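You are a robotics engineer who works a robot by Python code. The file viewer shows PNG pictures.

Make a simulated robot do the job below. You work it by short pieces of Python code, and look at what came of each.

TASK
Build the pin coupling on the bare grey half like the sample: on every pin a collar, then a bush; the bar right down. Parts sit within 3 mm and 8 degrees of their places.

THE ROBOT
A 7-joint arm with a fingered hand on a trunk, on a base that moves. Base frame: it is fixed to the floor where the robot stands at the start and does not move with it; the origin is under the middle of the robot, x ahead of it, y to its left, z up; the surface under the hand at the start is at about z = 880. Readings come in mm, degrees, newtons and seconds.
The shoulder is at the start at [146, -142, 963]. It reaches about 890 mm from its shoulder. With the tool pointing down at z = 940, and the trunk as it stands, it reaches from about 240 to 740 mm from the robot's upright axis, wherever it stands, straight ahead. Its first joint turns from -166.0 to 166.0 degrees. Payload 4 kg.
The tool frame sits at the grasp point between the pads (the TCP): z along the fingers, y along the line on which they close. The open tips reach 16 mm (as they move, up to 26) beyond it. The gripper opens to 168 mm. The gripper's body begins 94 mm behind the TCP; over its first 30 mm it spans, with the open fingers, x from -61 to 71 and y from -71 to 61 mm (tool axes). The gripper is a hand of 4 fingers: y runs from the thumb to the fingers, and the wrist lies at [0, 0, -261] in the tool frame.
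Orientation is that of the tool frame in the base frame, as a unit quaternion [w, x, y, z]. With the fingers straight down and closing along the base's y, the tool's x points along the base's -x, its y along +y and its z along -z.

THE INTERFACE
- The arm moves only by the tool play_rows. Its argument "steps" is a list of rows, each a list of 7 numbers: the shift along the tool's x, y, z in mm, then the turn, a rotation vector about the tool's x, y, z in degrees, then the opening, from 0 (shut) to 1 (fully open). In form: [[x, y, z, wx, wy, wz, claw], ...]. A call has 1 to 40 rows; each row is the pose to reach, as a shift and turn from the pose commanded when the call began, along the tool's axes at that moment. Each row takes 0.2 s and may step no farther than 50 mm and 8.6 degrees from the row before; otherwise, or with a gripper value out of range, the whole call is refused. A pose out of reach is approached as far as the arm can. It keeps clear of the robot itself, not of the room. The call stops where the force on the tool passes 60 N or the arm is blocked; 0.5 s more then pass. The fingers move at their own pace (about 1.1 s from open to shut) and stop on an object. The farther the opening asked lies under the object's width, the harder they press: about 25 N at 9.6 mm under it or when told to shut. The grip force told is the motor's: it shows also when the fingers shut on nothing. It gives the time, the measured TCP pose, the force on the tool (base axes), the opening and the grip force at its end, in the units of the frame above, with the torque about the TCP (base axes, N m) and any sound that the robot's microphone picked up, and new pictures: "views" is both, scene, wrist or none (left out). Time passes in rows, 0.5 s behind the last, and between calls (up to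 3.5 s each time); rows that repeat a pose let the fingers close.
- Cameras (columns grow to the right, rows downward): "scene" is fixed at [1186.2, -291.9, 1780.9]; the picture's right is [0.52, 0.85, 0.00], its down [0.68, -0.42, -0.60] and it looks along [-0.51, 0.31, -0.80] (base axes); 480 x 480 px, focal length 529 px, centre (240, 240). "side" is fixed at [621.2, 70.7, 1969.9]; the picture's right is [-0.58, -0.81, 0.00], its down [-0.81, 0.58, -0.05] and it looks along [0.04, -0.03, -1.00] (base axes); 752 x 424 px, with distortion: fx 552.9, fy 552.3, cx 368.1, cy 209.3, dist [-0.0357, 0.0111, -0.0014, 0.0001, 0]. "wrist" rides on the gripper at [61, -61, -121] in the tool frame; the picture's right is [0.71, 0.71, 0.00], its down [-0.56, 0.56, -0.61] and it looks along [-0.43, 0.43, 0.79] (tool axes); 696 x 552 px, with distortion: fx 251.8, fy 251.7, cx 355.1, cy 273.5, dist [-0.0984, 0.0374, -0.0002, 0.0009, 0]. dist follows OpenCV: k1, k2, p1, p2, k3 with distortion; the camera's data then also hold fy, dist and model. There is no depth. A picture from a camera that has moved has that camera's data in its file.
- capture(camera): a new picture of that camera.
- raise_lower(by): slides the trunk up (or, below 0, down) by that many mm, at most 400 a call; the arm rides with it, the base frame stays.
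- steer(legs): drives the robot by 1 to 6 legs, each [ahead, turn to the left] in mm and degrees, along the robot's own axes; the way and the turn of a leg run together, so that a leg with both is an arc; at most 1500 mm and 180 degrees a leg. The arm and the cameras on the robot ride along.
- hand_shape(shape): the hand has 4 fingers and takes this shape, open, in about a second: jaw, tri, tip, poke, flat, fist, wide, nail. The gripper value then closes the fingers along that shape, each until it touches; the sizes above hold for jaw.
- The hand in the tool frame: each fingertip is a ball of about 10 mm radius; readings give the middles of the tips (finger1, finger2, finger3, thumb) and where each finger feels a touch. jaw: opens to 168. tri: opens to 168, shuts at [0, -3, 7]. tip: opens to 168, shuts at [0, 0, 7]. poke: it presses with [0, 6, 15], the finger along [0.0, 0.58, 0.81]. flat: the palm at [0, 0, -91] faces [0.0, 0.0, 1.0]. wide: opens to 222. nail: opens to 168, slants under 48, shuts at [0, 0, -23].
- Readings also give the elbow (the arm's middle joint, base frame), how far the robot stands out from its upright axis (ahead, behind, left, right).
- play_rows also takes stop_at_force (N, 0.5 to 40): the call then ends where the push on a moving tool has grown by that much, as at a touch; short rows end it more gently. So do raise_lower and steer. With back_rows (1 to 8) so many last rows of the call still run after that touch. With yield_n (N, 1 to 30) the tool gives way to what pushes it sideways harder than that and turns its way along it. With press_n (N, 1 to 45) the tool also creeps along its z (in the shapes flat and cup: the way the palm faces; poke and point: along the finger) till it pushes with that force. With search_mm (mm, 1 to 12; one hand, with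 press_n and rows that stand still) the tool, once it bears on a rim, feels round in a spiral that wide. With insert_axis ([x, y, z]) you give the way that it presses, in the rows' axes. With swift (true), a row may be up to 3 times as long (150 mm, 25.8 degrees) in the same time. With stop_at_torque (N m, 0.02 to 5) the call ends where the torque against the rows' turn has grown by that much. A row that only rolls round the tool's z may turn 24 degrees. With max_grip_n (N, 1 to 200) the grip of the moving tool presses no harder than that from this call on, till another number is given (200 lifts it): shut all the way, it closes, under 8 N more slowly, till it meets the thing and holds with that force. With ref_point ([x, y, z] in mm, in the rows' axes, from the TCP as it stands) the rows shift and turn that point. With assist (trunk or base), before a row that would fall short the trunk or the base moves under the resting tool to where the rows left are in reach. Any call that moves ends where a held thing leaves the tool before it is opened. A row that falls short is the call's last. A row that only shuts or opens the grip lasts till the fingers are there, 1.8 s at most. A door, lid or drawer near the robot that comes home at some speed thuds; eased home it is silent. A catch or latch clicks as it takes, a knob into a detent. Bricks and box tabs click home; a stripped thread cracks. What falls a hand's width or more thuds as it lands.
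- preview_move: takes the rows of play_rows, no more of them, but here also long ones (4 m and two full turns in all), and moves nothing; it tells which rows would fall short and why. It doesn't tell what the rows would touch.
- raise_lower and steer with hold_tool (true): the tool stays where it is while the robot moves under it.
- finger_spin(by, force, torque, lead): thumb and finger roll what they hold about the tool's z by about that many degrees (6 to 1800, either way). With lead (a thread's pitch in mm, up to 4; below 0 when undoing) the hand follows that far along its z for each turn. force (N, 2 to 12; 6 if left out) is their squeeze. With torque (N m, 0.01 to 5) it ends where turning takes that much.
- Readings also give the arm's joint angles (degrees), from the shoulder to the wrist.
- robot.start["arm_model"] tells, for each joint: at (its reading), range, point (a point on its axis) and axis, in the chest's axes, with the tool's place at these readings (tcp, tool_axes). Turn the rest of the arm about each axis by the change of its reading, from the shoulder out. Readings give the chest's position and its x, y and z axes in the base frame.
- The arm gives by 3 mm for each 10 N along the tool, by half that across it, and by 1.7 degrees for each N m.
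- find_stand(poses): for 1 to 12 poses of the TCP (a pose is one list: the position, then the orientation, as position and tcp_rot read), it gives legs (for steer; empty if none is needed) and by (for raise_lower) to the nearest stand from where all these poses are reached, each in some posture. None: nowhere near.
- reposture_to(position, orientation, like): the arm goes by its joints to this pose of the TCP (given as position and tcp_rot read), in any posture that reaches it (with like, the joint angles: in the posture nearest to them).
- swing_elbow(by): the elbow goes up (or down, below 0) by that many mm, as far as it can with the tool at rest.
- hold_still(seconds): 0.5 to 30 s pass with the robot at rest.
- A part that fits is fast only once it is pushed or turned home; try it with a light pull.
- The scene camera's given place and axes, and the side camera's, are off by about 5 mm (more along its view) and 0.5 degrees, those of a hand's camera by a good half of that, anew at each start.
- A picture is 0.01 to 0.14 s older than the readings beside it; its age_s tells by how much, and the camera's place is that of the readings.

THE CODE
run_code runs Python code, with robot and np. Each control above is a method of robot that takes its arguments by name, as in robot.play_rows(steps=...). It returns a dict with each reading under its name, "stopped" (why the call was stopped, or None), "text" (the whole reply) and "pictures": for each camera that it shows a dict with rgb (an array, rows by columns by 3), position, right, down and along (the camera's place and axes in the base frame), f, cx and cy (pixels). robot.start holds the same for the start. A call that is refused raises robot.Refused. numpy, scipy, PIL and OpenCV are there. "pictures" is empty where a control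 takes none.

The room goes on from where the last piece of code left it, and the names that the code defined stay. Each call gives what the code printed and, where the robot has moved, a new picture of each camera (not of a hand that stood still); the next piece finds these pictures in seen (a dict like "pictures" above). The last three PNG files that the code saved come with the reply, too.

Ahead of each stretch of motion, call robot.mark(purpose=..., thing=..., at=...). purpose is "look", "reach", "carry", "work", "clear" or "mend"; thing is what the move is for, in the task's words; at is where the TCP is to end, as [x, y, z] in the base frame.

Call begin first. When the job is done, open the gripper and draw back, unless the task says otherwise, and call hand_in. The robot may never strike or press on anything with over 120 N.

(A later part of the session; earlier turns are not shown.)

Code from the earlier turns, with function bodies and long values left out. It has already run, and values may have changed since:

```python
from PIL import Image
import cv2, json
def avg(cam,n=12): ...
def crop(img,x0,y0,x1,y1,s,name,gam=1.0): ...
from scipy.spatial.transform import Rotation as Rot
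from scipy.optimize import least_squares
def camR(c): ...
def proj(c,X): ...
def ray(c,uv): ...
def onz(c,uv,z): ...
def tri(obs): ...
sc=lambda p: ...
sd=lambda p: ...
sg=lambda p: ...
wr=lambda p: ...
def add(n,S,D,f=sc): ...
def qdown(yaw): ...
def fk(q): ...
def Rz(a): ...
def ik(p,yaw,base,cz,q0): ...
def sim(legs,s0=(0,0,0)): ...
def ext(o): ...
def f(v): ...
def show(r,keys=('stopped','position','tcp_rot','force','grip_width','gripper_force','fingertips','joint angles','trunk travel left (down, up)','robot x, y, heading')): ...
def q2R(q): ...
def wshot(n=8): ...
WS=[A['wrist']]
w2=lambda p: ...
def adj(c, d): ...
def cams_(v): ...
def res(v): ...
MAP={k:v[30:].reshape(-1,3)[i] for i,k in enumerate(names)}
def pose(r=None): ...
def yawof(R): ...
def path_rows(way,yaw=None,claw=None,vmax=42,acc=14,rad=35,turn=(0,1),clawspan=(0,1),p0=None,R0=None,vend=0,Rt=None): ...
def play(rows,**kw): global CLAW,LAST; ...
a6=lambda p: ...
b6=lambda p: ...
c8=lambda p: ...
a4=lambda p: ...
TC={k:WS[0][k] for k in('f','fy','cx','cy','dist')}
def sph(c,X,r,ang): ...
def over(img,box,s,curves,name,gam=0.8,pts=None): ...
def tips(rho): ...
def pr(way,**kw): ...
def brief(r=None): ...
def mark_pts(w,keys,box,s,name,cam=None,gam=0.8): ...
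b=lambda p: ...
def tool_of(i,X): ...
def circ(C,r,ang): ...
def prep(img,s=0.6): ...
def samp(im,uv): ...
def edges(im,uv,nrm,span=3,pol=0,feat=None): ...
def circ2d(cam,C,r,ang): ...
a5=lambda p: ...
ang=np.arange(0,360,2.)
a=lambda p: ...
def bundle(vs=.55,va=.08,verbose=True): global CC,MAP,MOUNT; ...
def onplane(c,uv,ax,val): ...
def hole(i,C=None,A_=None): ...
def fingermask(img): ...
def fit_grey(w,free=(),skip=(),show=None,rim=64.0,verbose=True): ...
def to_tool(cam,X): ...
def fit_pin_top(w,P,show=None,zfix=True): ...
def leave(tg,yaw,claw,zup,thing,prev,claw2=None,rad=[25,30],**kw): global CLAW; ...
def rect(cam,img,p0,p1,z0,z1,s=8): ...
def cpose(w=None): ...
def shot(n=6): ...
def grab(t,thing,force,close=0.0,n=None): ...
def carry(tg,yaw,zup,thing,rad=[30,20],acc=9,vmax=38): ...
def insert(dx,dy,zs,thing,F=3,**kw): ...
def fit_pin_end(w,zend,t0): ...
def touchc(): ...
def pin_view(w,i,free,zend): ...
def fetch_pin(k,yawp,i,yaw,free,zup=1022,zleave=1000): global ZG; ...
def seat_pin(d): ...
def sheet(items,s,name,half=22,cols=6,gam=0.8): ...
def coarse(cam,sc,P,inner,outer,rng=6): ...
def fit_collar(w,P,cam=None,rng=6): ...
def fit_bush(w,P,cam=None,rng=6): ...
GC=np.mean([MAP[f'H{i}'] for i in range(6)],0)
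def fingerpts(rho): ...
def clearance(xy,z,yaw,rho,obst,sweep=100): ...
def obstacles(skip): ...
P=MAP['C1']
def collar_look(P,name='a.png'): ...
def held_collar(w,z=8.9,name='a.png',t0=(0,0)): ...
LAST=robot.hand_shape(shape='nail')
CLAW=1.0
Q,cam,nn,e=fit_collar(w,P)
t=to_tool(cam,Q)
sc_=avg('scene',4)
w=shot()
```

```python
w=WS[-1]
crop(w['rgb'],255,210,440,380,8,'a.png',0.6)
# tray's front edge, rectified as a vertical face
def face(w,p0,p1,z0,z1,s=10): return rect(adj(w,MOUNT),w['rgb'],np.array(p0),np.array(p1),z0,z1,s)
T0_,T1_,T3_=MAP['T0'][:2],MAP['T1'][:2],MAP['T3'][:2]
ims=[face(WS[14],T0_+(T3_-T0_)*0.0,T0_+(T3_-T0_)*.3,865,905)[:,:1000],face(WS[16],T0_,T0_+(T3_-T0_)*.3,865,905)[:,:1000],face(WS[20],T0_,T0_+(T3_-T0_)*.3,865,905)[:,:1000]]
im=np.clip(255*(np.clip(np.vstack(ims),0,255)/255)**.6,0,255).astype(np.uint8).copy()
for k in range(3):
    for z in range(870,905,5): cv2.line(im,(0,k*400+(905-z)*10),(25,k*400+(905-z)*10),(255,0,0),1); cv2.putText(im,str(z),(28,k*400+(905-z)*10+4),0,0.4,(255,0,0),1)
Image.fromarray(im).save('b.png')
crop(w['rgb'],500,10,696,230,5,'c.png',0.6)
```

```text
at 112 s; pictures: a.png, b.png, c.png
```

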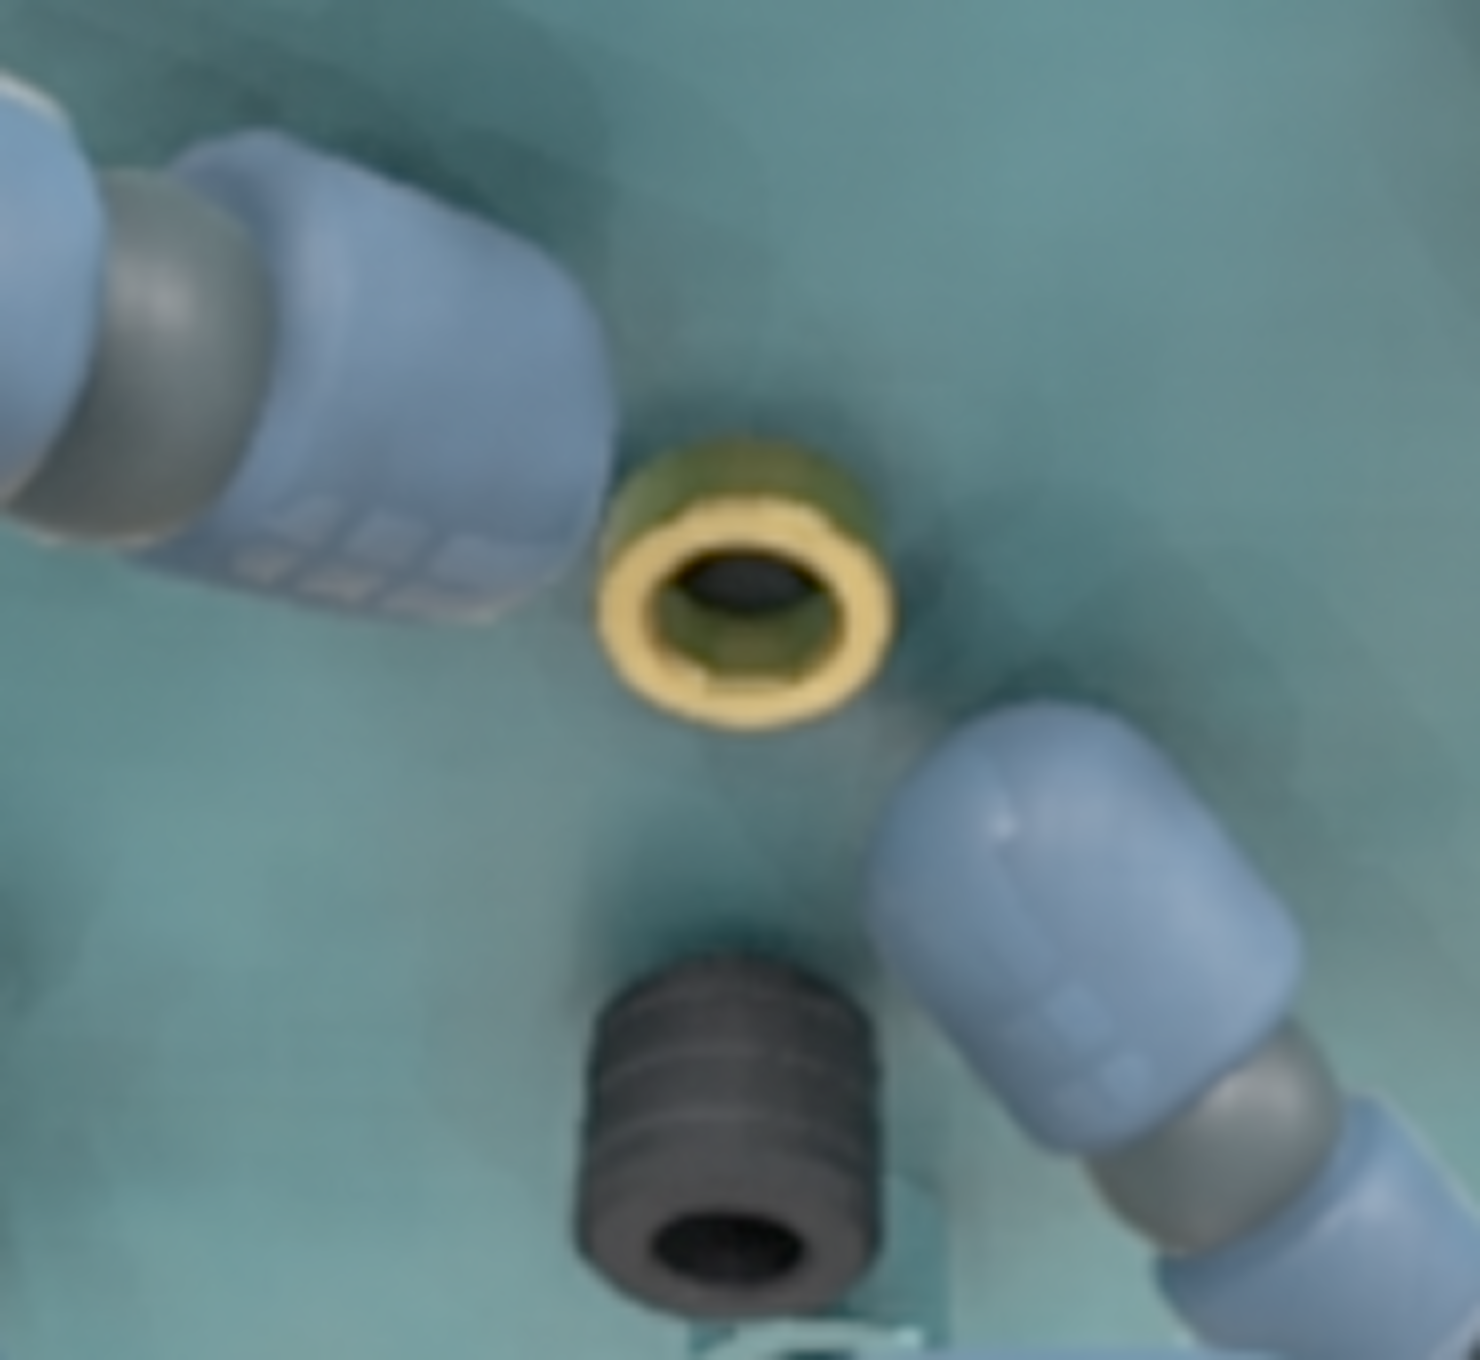

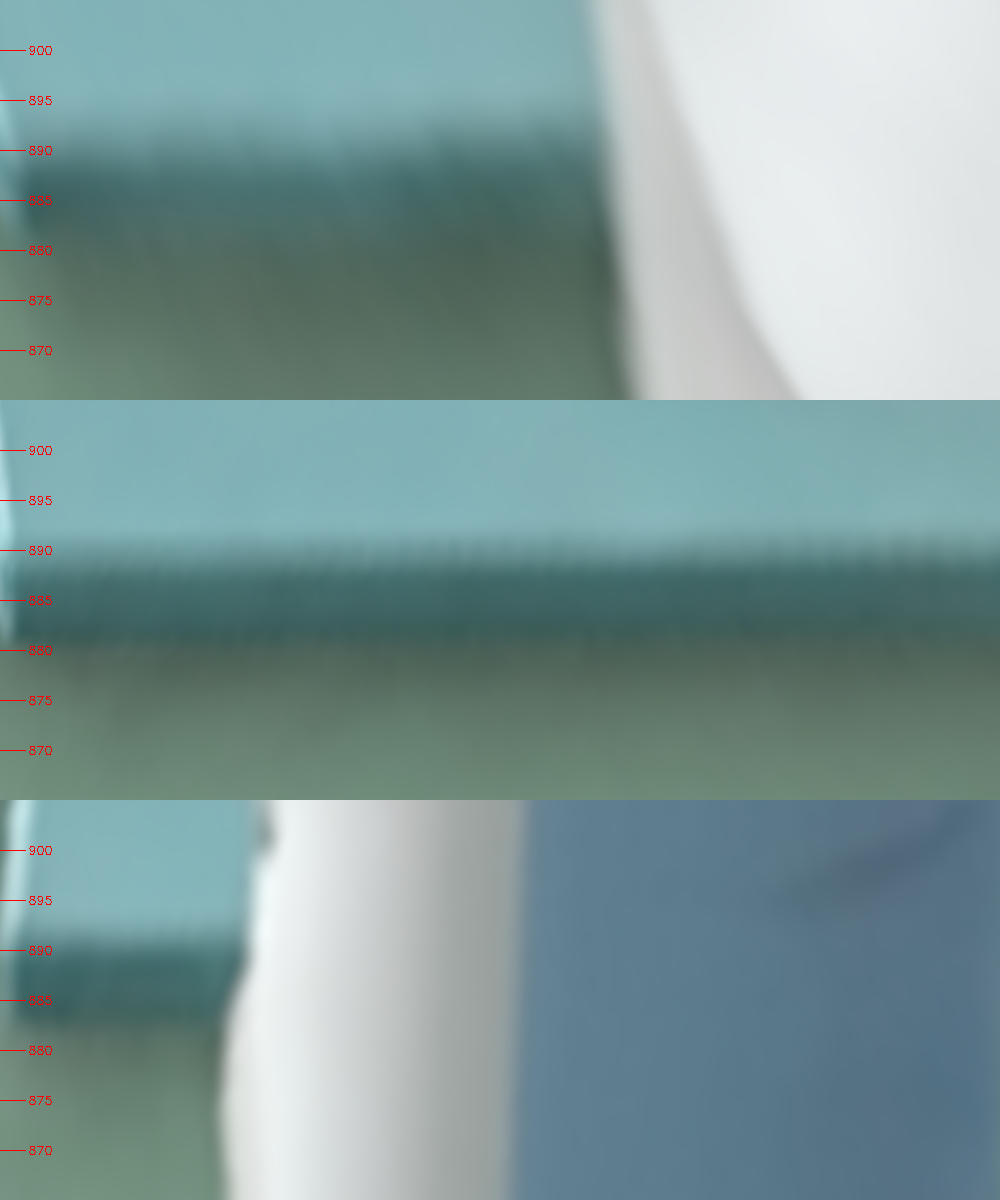

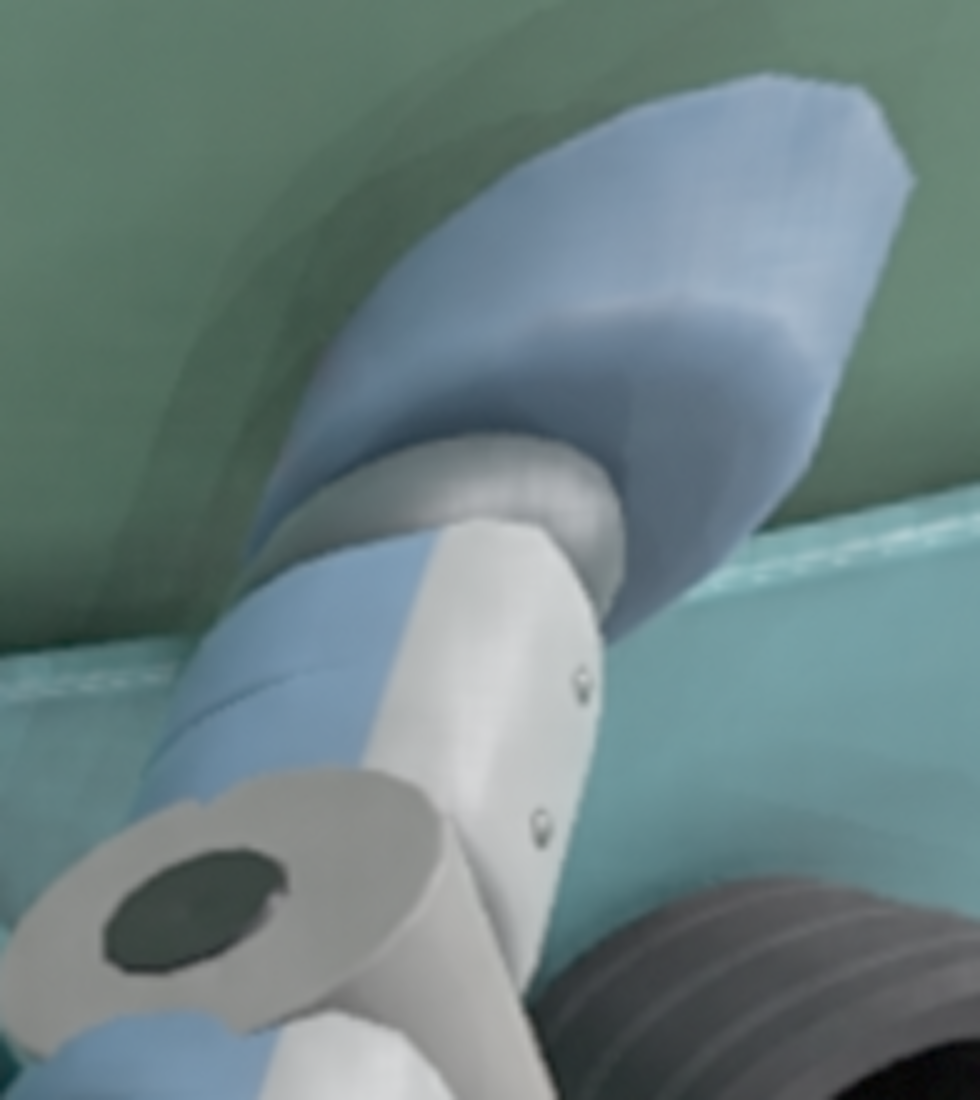

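```python
dz=-1.2
for k in MAP: MAP[k]=MAP[k]+[0,0,dz]
GC=GC+[0,0,dz]; ZT=889.8
# the same shift of the camera along its ray to the tool axis keeps all pictures consistent
ct=adj(TC,MOUNT); MOUNT[:3]+=camR(TC).T@np.array([0,0,-dz]); ct=adj(TC,MOUNT); print(MOUNT,ct['position'])
P=MAP['C1']; Q,cam,nn,e=fit_collar(WS[-1],P); t=to_tool(cam,Q); print(t,Q-P,nn)
robot.mark(purpose='reach',thing='collar',at=[735,124.5,879])
rows=[[float(t[0]*f),float(t[1]*f),0.8*f,0,-1.9*f,0,CLAW] for f in (.5,1)]; rows+= [rows[-1]]*3
play(rows,press_n=4,ref_point=[0,0,-16]); brief()
w=shot(); Q,cam,nn,e=fit_collar(w,P); print(to_tool(cam,Q),nn); crop(w['rgb'],270,220,430,370,7,'a.png',0.7)
```

```text
[ 3.03 -2.32  0.31 -0.01 -0.05 -0.1 ] [  64.5   -60.21 -119.03]
[ -1.62   0.42 -16.51] [0.49 0.24 0.  ] 32
t 113.6 stop None p [735.82 123.95 879.99] read [735.8, 124.0, 880.5] yaw -76.4 tilt [ 0.7  -2.04] F [0.0, -0.1, 2.2] M [-0.09, -0.03, -0.03] w 31.4 gf 0.1
   tips [[124.9, -0.4, -13.0], [-0.6, 24.9, -23.7], [-124.2, 0.3, -13.0], [-0.5, -24.7, -24.2]] q [10.9, -28.5, 3.5, 141.9, 2.4, 33.8, -19.6] trunk 9.0 {'mean force': [-0.6, -0.09, 2.23], 'touch': [[124.8, 0.3, -4.2], None, [-122.7, 0.4, -4.9], None]}
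[  0.56   0.23 -17.74] 34
at 114 s; pictures: scene, wrist, side, a.png
```

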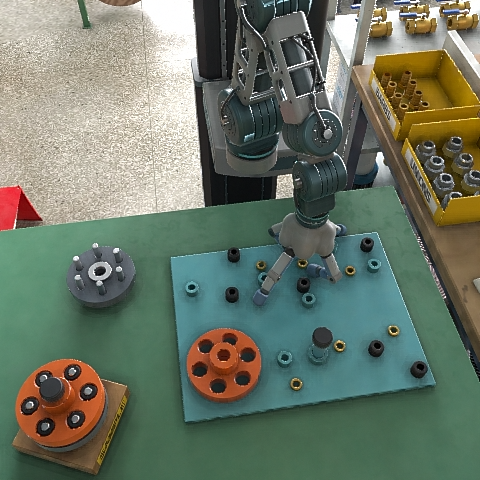

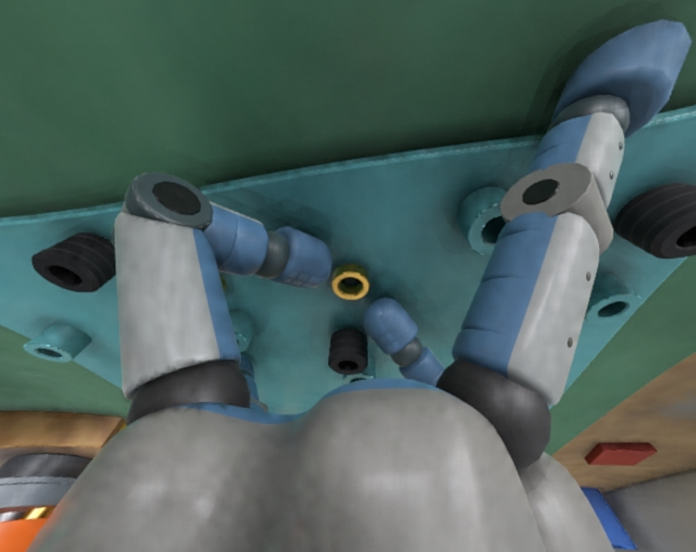

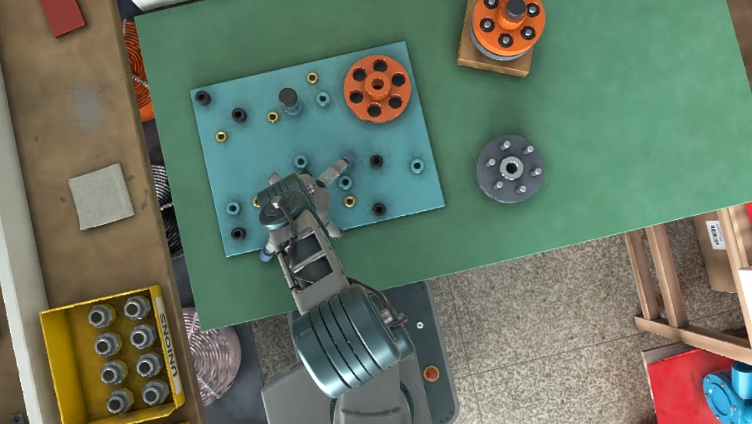

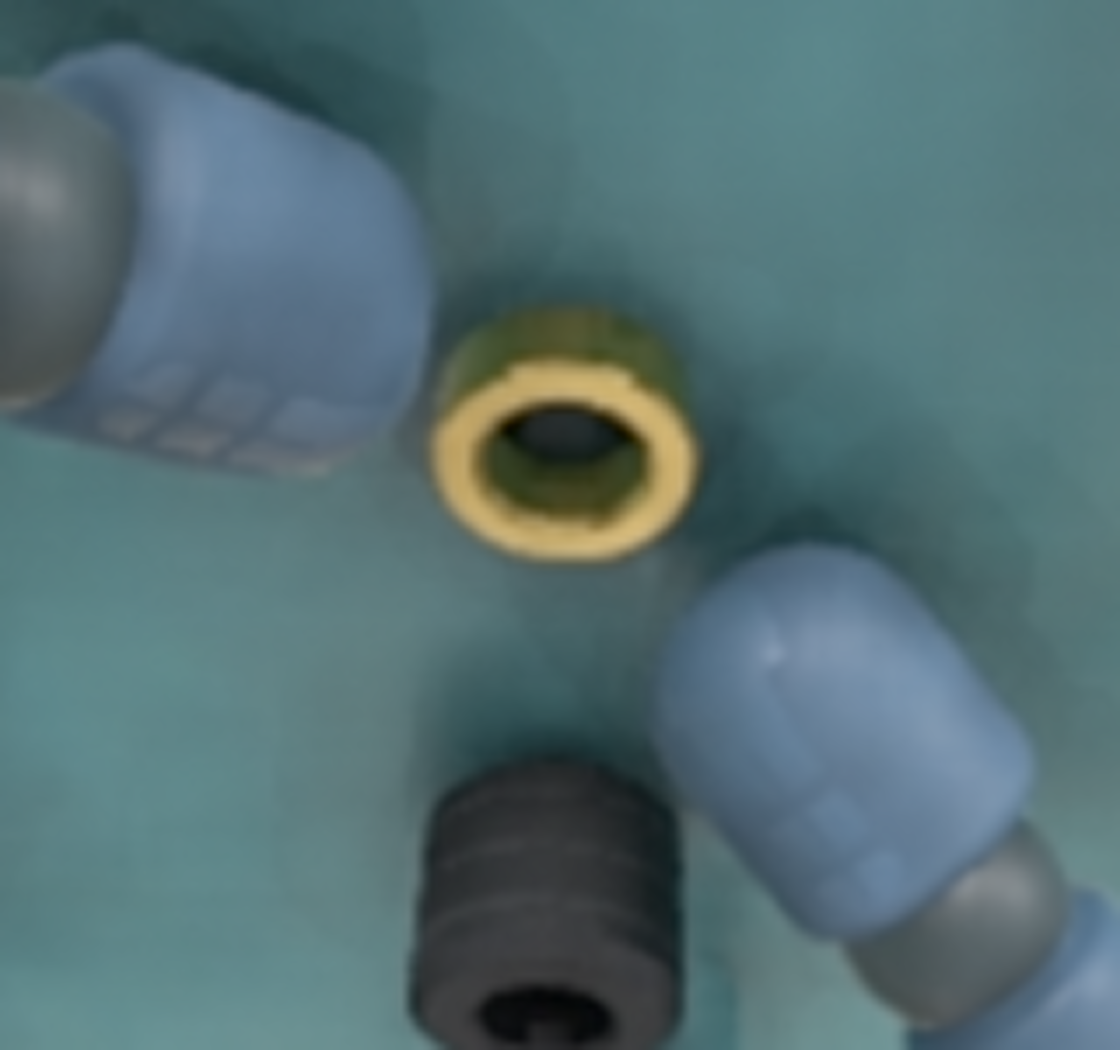

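```python
play([[0.4,0,0,0,0,0,CLAW]]*3+[[0.4,0,0,0,0,0,0.]],press_n=8,max_grip_n=5); brief()
w=shot(); Q,cam,nn,e=fit_collar(w,P); print(to_tool(cam,Q),nn); crop(w['rgb'],270,220,430,370,7,'a.png',0.7)
```

```text
t 115.7 stop None p [734.98 123.74 879.24] read [734.3, 123.5, 879.3] yaw -76.1 tilt [ 0.76 -1.74] F [0.7, 0.6, 12.4] M [0.0, -0.02, -0.05] w 12.9 gf 4.8
   tips [[122.4, 0.9, -12.1], [-0.1, 15.0, -24.7], [-125.4, 0.0, -14.0], [-0.8, -14.7, -23.8]] q [11.1, -28.4, 3.8, 141.8, 2.0, 33.5, -19.7] trunk 9.0 {'mean force': [-0.33, 0.74, 6.63], 'touch': [[123.8, -0.3, -5.2], [-1.4, 7.6, -18.7], [-124.8, -0.5, -5.2], [1.8, -9.0, -17.7]]}
[ -0.72  -2.01 -18.46] 8
at 116 s; pictures: scene, wrist, side, a.png
```

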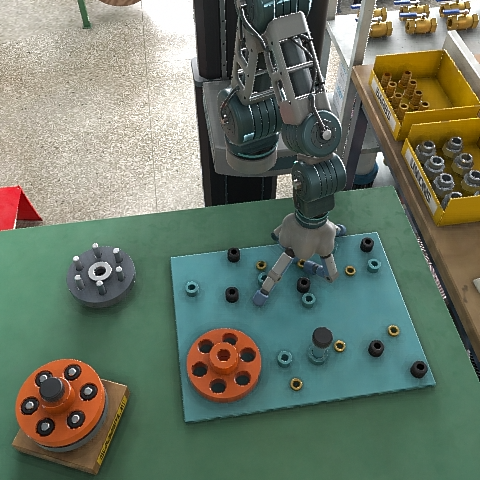

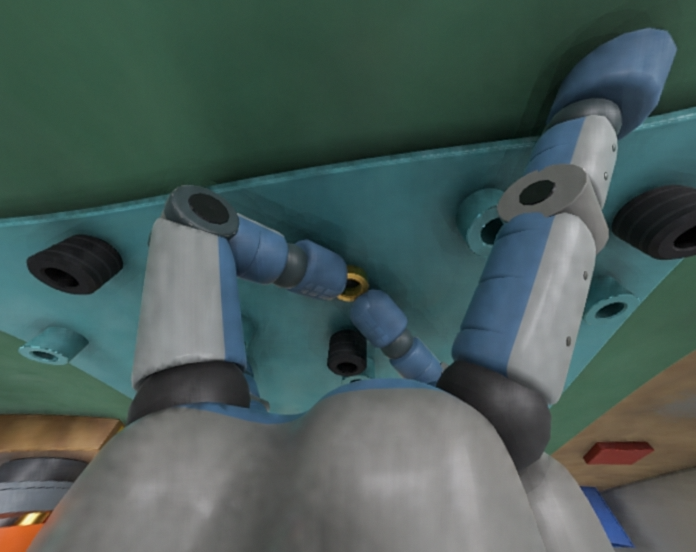

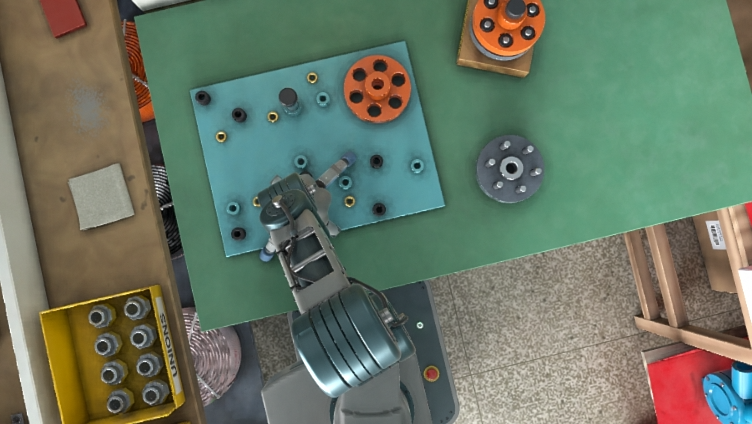

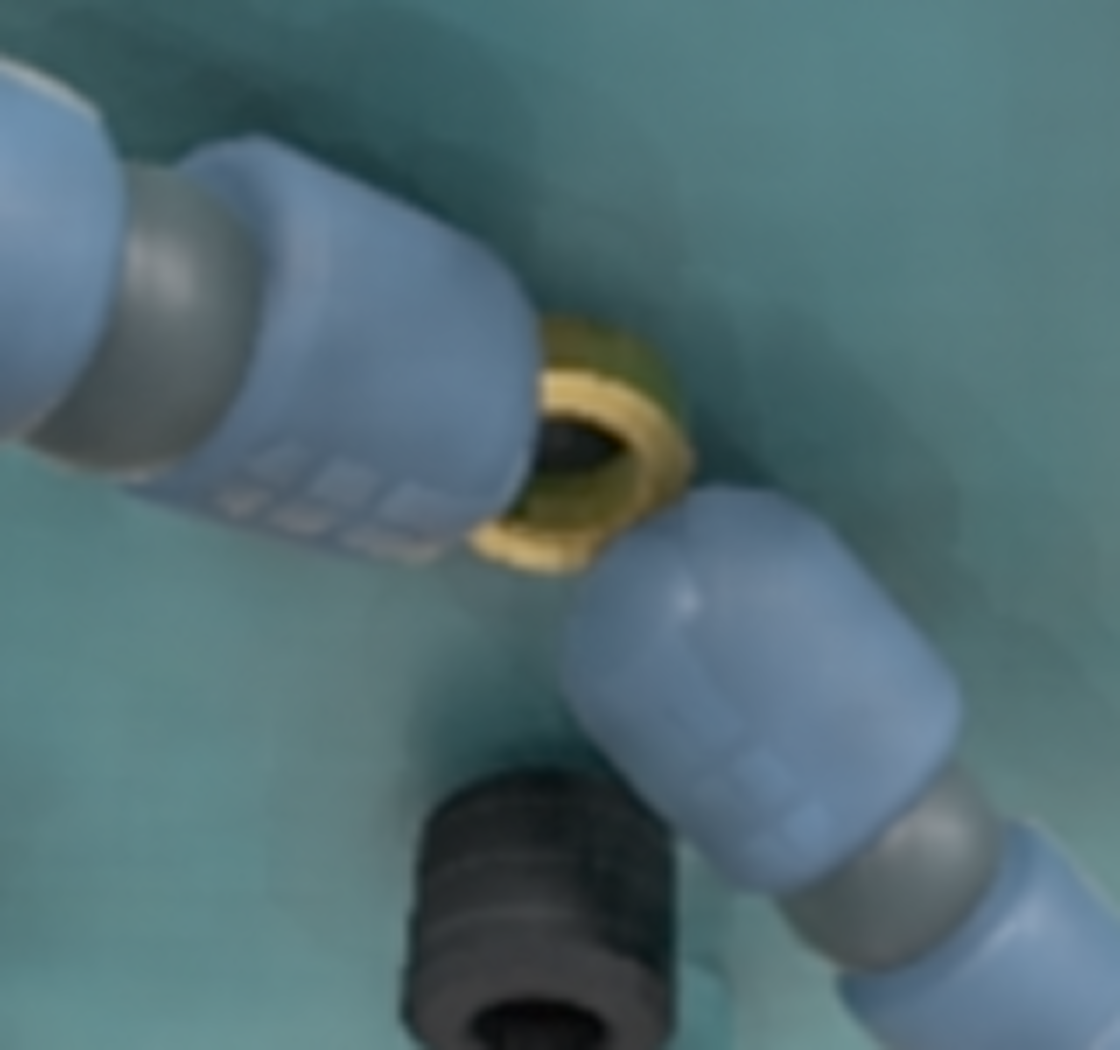

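```python
robot.mark(purpose='carry',thing='collar',at=[735,124,900])
play([[0,0,-z,0,0,0,0.] for z in (3,8,15,22)]); brief()
w=shot(); crop(w['rgb'],270,220,430,370,7,'a.png',0.7)
```

```text
t 117.1 stop None p [734.5  124.46 898.52] read [734.1, 125.0, 898.7] yaw -76.1 tilt [ 0.53 -1.69] F [-0.9, 0.9, 0.2] M [0.0, 0.01, 0.06] w 11.1 gf 5.2
   tips [[109.9, 0.0, -1.3], [-0.2, 14.9, -23.6], [-106.9, 0.1, 0.6], [-0.4, -13.4, -23.8]] q [11.0, -28.6, 0.0, 141.0, 2.2, 38.3, -19.8] trunk 9.0 {'touch': [[105.5, 5.2, 4.5], [-0.4, 9.8, -13.8], None, [1.0, -8.3, -15.6]]}
at 117 s; pictures: scene, wrist, side, a.png
```

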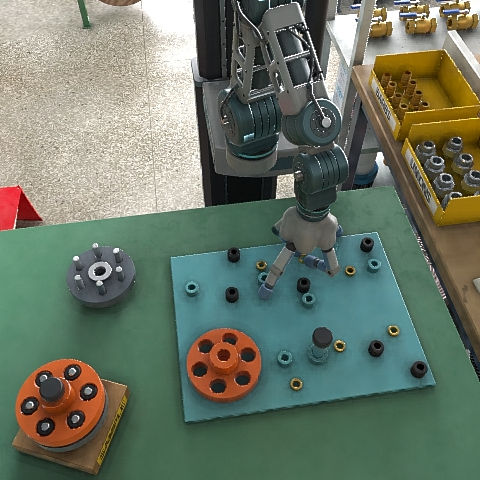

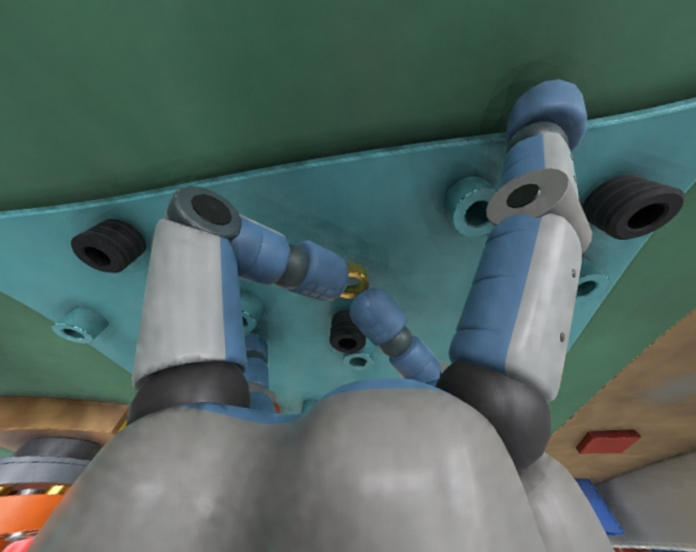

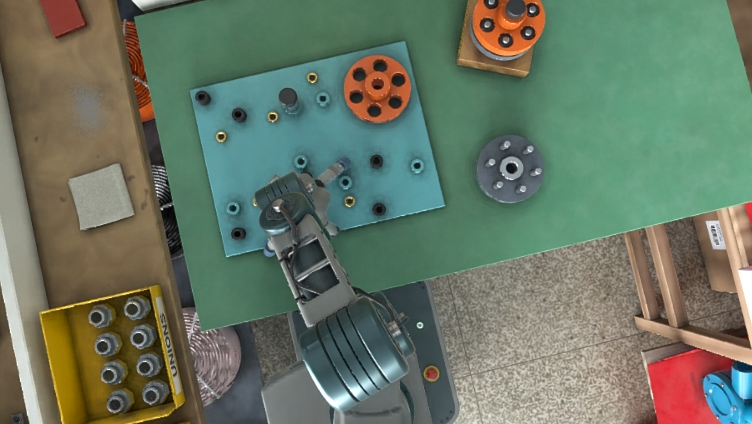

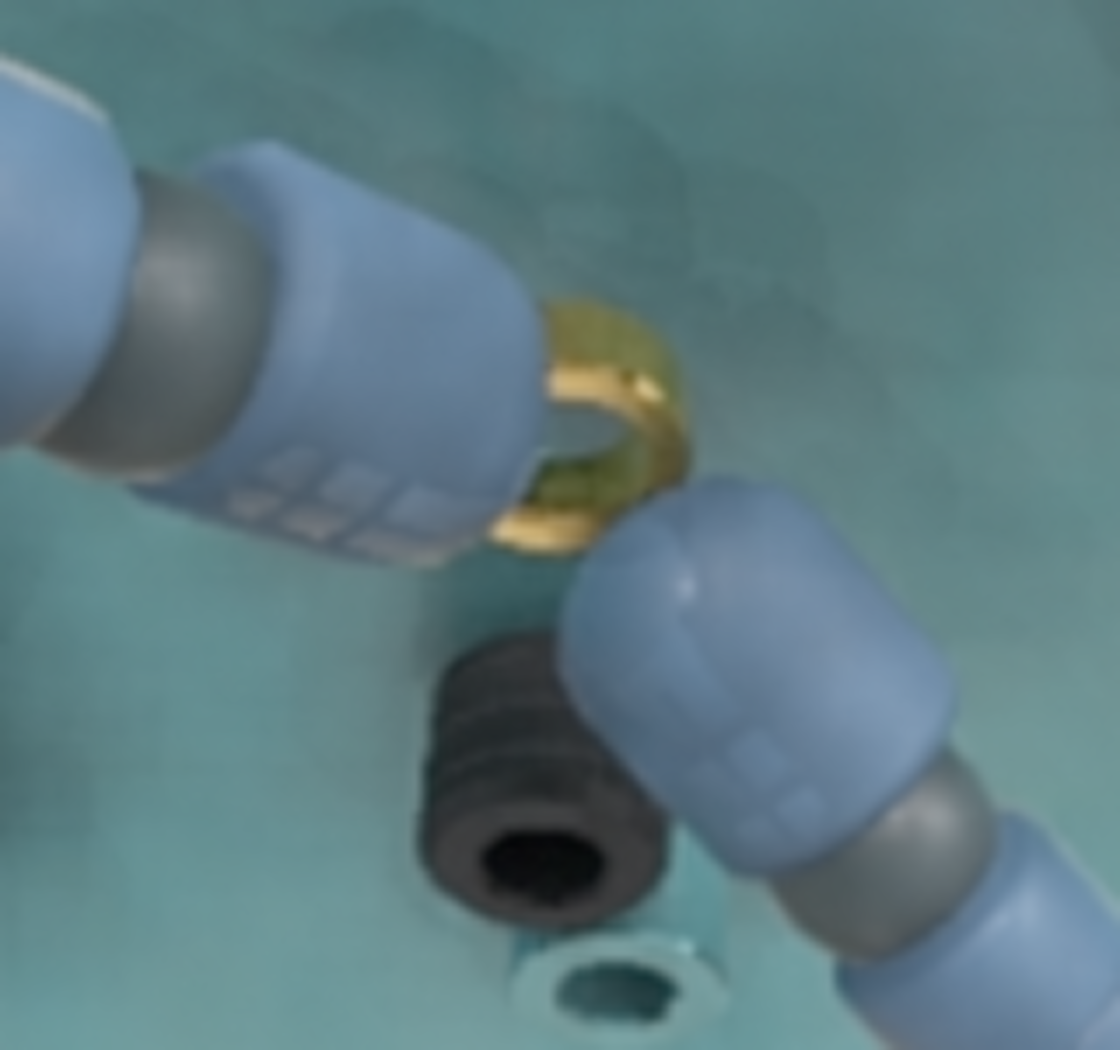

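```python
h=hole(2); carry([h[0],h[1],985],-46.6,1000,'collar',rad=[40,15],acc=7,vmax=30)
w=shot(); crop(w['rgb'],270,220,430,370,7,'a.png',0.7)
```

```text
t 121.4 stop None p [ 597.73 -207.04  983.7 ] read [598.4, -206.7, 983.9] yaw -47.0 tilt [-0.2  -0.14] F [0.2, -0.7, -1.0] M [0.02, 0.0, 0.01] w 9.1 gf 5.0
   tips [[102.3, -0.4, 1.6], [0.5, 14.3, -22.3], [-102.9, 1.1, 3.0], [0.4, -14.0, -22.9]] q [52.4, -19.7, 11.0, 106.9, 0.5, 62.0, -98.3] trunk 9.0 {'touch': [None, [0.2, 9.1, -13.0], None, [0.9, -8.5, -13.8]]}
at 121 s; pictures: scene, wrist, side, a.png
```

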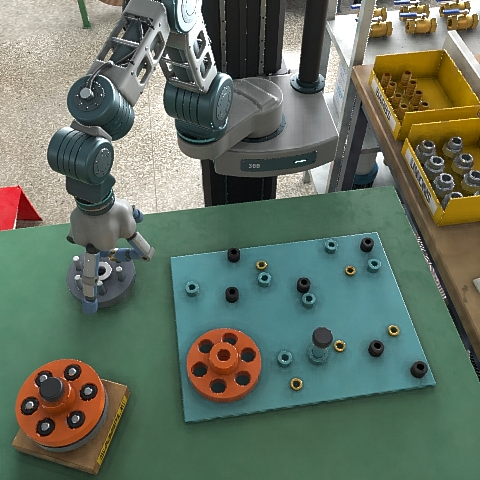

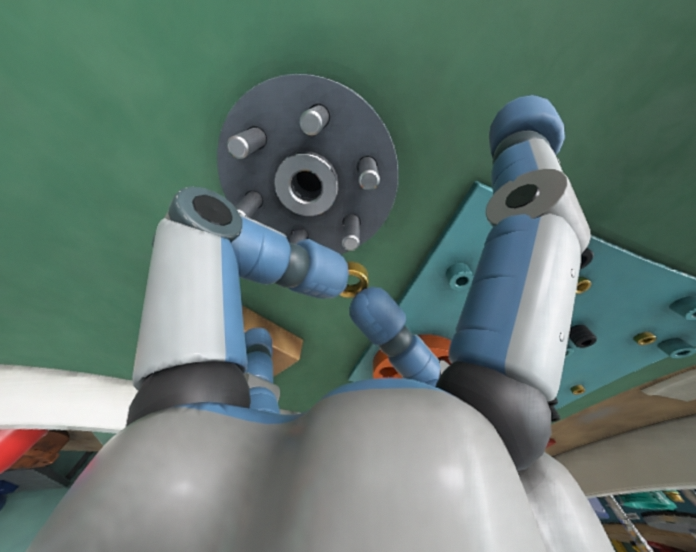

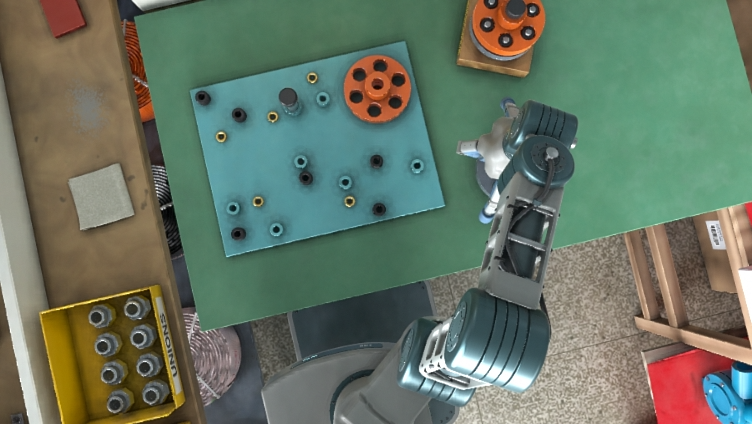

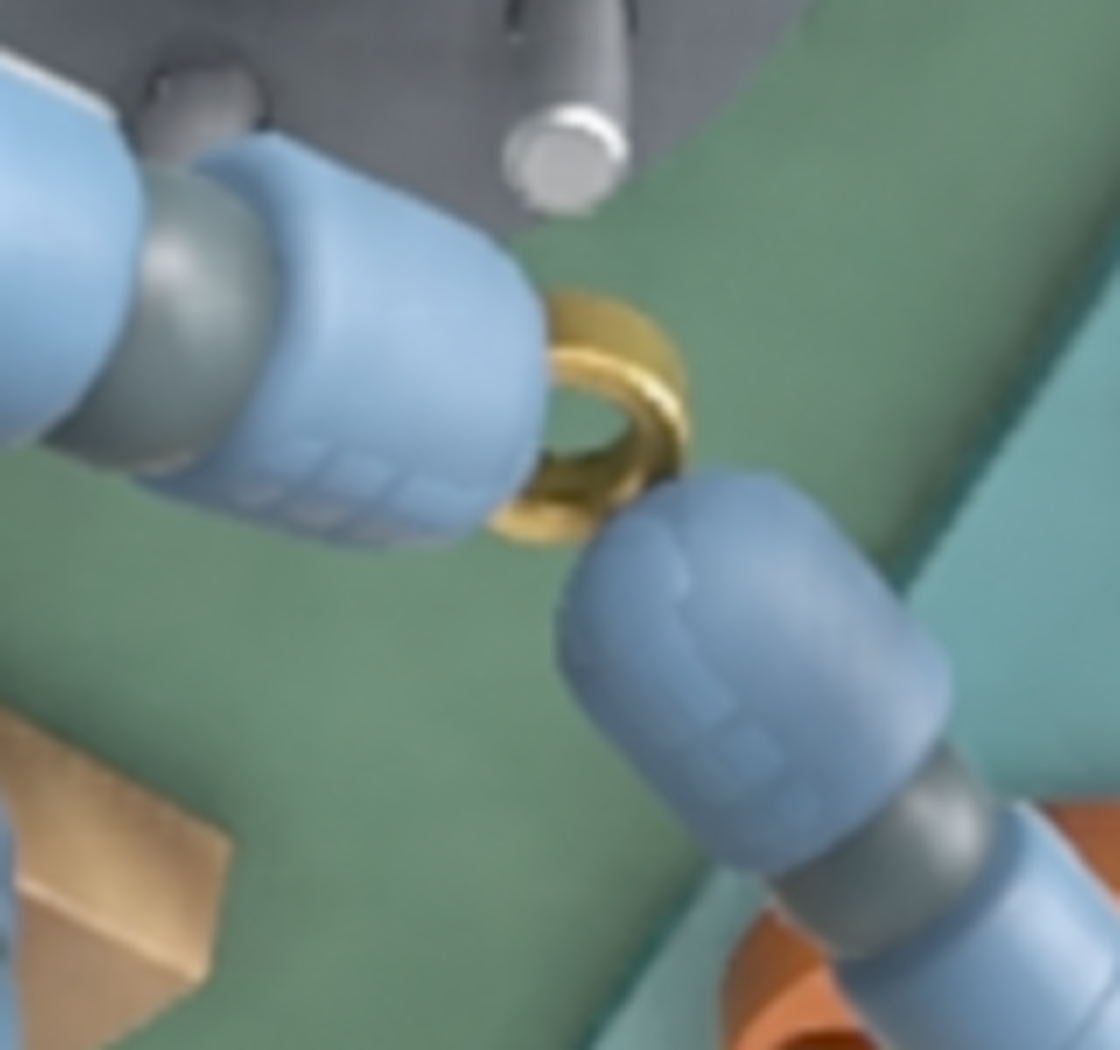

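```python
def ring(v,r,dz,a):
    R=Rot.from_rotvec(np.radians([v[3],v[4],0])).as_matrix(); a=np.radians(a)
    return np.array(v[:3])+np.c_[r*np.cos(a),r*np.sin(a),np.full(len(a),dz)]@R.T
def ring2d(c,v,r,dz,a):
    u=proj(c,ring(v,r,dz,a)); t=proj(c,ring(v,r,dz,a+1))-proj(c,ring(v,r,dz,a-1)); n=np.c_[t[:,1],-t[:,0]]; n/=np.linalg.norm(n,axis=1)[:,None]
    n*=np.sign(((proj(c,ring(v,r+.3,dz,a))-u)*n).sum(1))[:,None]; return u,n
gold=lambda V:V[...,0]-0.5*V[...,2]-0.3*V[...,1]
def fit_ring(w,v0=None,name='a.png'):
    ct=adj(TC,MOUNT); im=prep(w['rgb'],0.5); T=LAST['touch']; T=np.array([T[1],T[3]],float)
    if v0 is None: v0=np.array([0.,T[:,1].mean(),T[:,2].mean()-1.5,0,0])
    arcs=[(10,7.6,np.arange(-52,20,5.),-1,gold),(9.8,0,np.arange(112,166,5.),-1,gold),(9.8,0,np.arange(-50,25,5.),-1,gold),(6.4,0.8,np.arange(-52,0,6.),1,gold),(6.4,7.3,np.arange(85,140,6.),1,lambda V:V[...,0]-V[...,2])]
    # coarse start: top face golden, surroundings not
    best=None; G=gold(im)[...,None]; aa=np.r_[np.arange(-50,25,8.),np.arange(115,165,6.)]
    for dx in np.arange(-3,3.1,.5):
        for dz in np.arange(-3,3.1,.5):
            for ty in (-16,-8,0,8,16):
                v=v0+[dx,0,dz,0,ty]; s=samp(G,proj(ct,ring(v,8.4,0,aa))).mean()-.5*samp(G,proj(ct,ring(v,11.3,0,aa[10:]))).mean()-.5*samp(G,proj(ct,ring(v,5.3,0.8,aa[:6]))).mean()
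                if best is None or s>best[0]: best=(s,v)
    v=best[1]
    for span in (2.5,1.5,1.5):
        D=[]
        for r_,dz,a,pol,ft in arcs:
            u,n=ring2d(ct,v,r_,dz,a); e,g=edges(im,u,n,span,pol,ft); ok=g>3.5; D.append((r_,dz,a[ok],e[ok],n[ok]))
        f=lambda x:np.r_[np.concatenate([((proj(ct,ring(x,r_,dz,a))-e)*n).sum(1)/.35 for r_,dz,a,e,n in D if len(a)]),(x[1]-T[:,1].mean())/.7,x[3]/4,x[4]/15,(x[2]-v0[2])/1.5]
        s=least_squares(f,v,loss='cauchy'); v=s.x
    low=ring(v,0,8,np.array([0.]))[0]; print('ring',v,'lower centre',low,'n',[len(d_[2]) for d_ in D],'med',np.median(np.abs(s.fun))*.35)
    if name: over(w['rgb'],(322,245,382,315),14,[(proj(ct,ring(v,10,0,ang[::3])),(255,0,0)),(proj(ct,ring(v,10,7.6,ang[::3])),(0,0,255)),(proj(ct,ring(v,6.4,7.3,ang[::4])),(0,255,255))]+[(d_[3],(255,255,255)) for d_ in D],name,0.7)
    return v,low
v,low=fit_ring(w)
C,An,cam=fit_grey(w,(),rim=64.3)
it=[]; PTOP={}
for i in (0,1,2,5):
    Q,cam=fit_pin_top(w,hole(i,C,An)+[0,0,32]); PTOP[i]=Q-hole(i,C,An); print(i,Q-hole(i,C,An),to_tool(cam,Q)); it.append((w,proj(cam,Q)[0],[(proj(cam,circ(Q-[0,0,.7],5.8,ang[::5])),(255,0,0))],str(i)))
sheet(it,6,'b.png',20,4)
```

```text
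ring [ -1.86   2.88 -11.5    0.17  -3.59] lower centre [-2.36  2.85 -3.51] n [15, 10, 15, 7, 10] med 0.19246970341736766
grey [ 566.06 -236.65  924.04  163.41    6.3 ] d [-0.88 -0.83  1.07] n [124] med 0.18434178282232477
0 [-1.79  2.92 32.  ] [ 41.22 -64.84  27.96]
1 [-1.93  0.13 32.  ] [ 39.59 -22.85  27.78]
2 [-0.12 -0.8  32.  ] [-0.27  0.12 27.65]
5 [ 0.31  0.24 32.  ] [ -0.45 -86.86  28.02]
at 121 s; pictures: a.png, b.png
```

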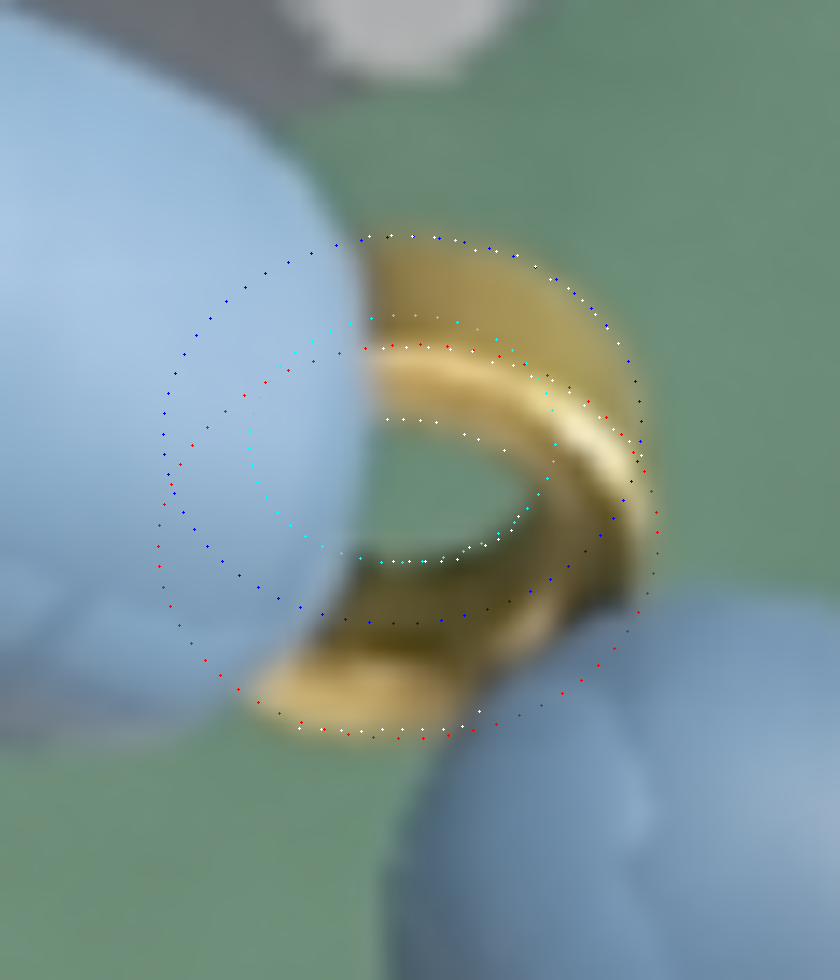

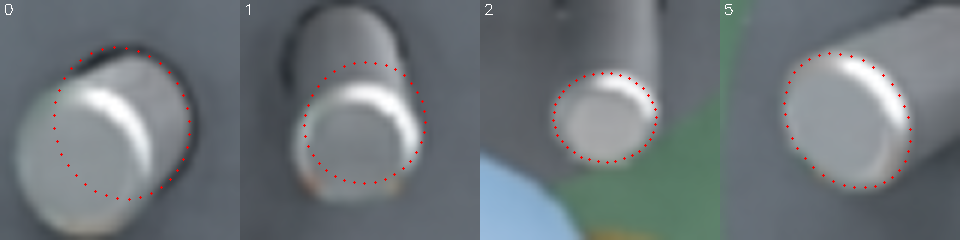

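```python
def ring_in_hand(w,name='a.png'):
    v,low=fit_ring(w,name=name); T=LAST['touch']; F=LAST['fingertips']; y=(T[1][1]+T[3][1]+F[1][1]+F[3][1])/4
    c=adj(TC,MOUNT)['position']; k=(y-c[1])/(v[1]-c[1]); top=c+(v[:3]-c)*k; low2=top+(low-v[:3]); print('ring top',top,'low',low2,'tilt',v[3:]); return low2,v[3:]
low,tl=ring_in_hand(w,None)
robot.mark(purpose='carry',thing='collar',at=[598.5,-206,953])
play([[-0.8*f,0.1*f,30*g,0,0,0,0.] for f,g in ((.4,.15),(.9,.5),(1,.85),(1,1))]); brief()
w=shot(); low,tl=ring_in_hand(w); C,An,cam=fit_grey(w,(),rim=64.3); t=to_tool(cam,hole(2,C,An)+[-.1,-.8,32]); print('pin top',t,'shift',t-low)
over(w['rgb'],(315,235,395,315),11,[(proj(adj(TC,MOUNT),circ(t+[0,0,.7],5.9,ang[::4])),(255,0,0))],'b.png')
```

```text
ring [ -1.86   2.88 -11.5    0.17  -3.59] lower centre [-2.36  2.85 -3.51] n [15, 10, 15, 7, 10] med 0.19246970341736766
ring top [  0.93   0.23 -16.01] low [ 0.43  0.2  -8.03] tilt [ 0.17 -3.59]
t 122.5 stop None p [ 599.03 -207.22  954.53] read [598.9, -207.3, 954.5] yaw -47.0 tilt [-0.32 -0.2 ] F [0.4, -0.6, -0.8] M [0.01, 0.03, 0.04] w 9.1 gf 4.7
   tips [[102.3, -0.4, 1.6], [0.5, 14.3, -22.3], [-102.9, 1.1, 3.0], [0.4, -14.0, -22.9]] q [52.4, -19.8, 13.8, 109.6, 0.5, 56.6, -98.1] trunk 9.0 {'touch': [None, [-0.2, 8.7, -14.4], None, [1.2, -8.6, -13.6]]}
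ring [ -2.26   3.49 -10.65   0.15  -3.67] lower centre [-2.77  3.47 -2.67] n [8, 10, 15, 6, 10] med 0.21311548453215734
ring top [  1.29   0.1  -16.41] low [ 0.78  0.08 -8.43] tilt [ 0.15 -3.67]
grey [ 566.08 -236.4   924.1   163.41    6.3 ] d [-0.86 -0.58  1.12] n [115] med 0.20386419889302718
pin top [ 0.93 -0.63 -1.56] shift [ 0.15 -0.71  6.87]
at 123 s; pictures: scene, wrist, side, a.png, b.png
```

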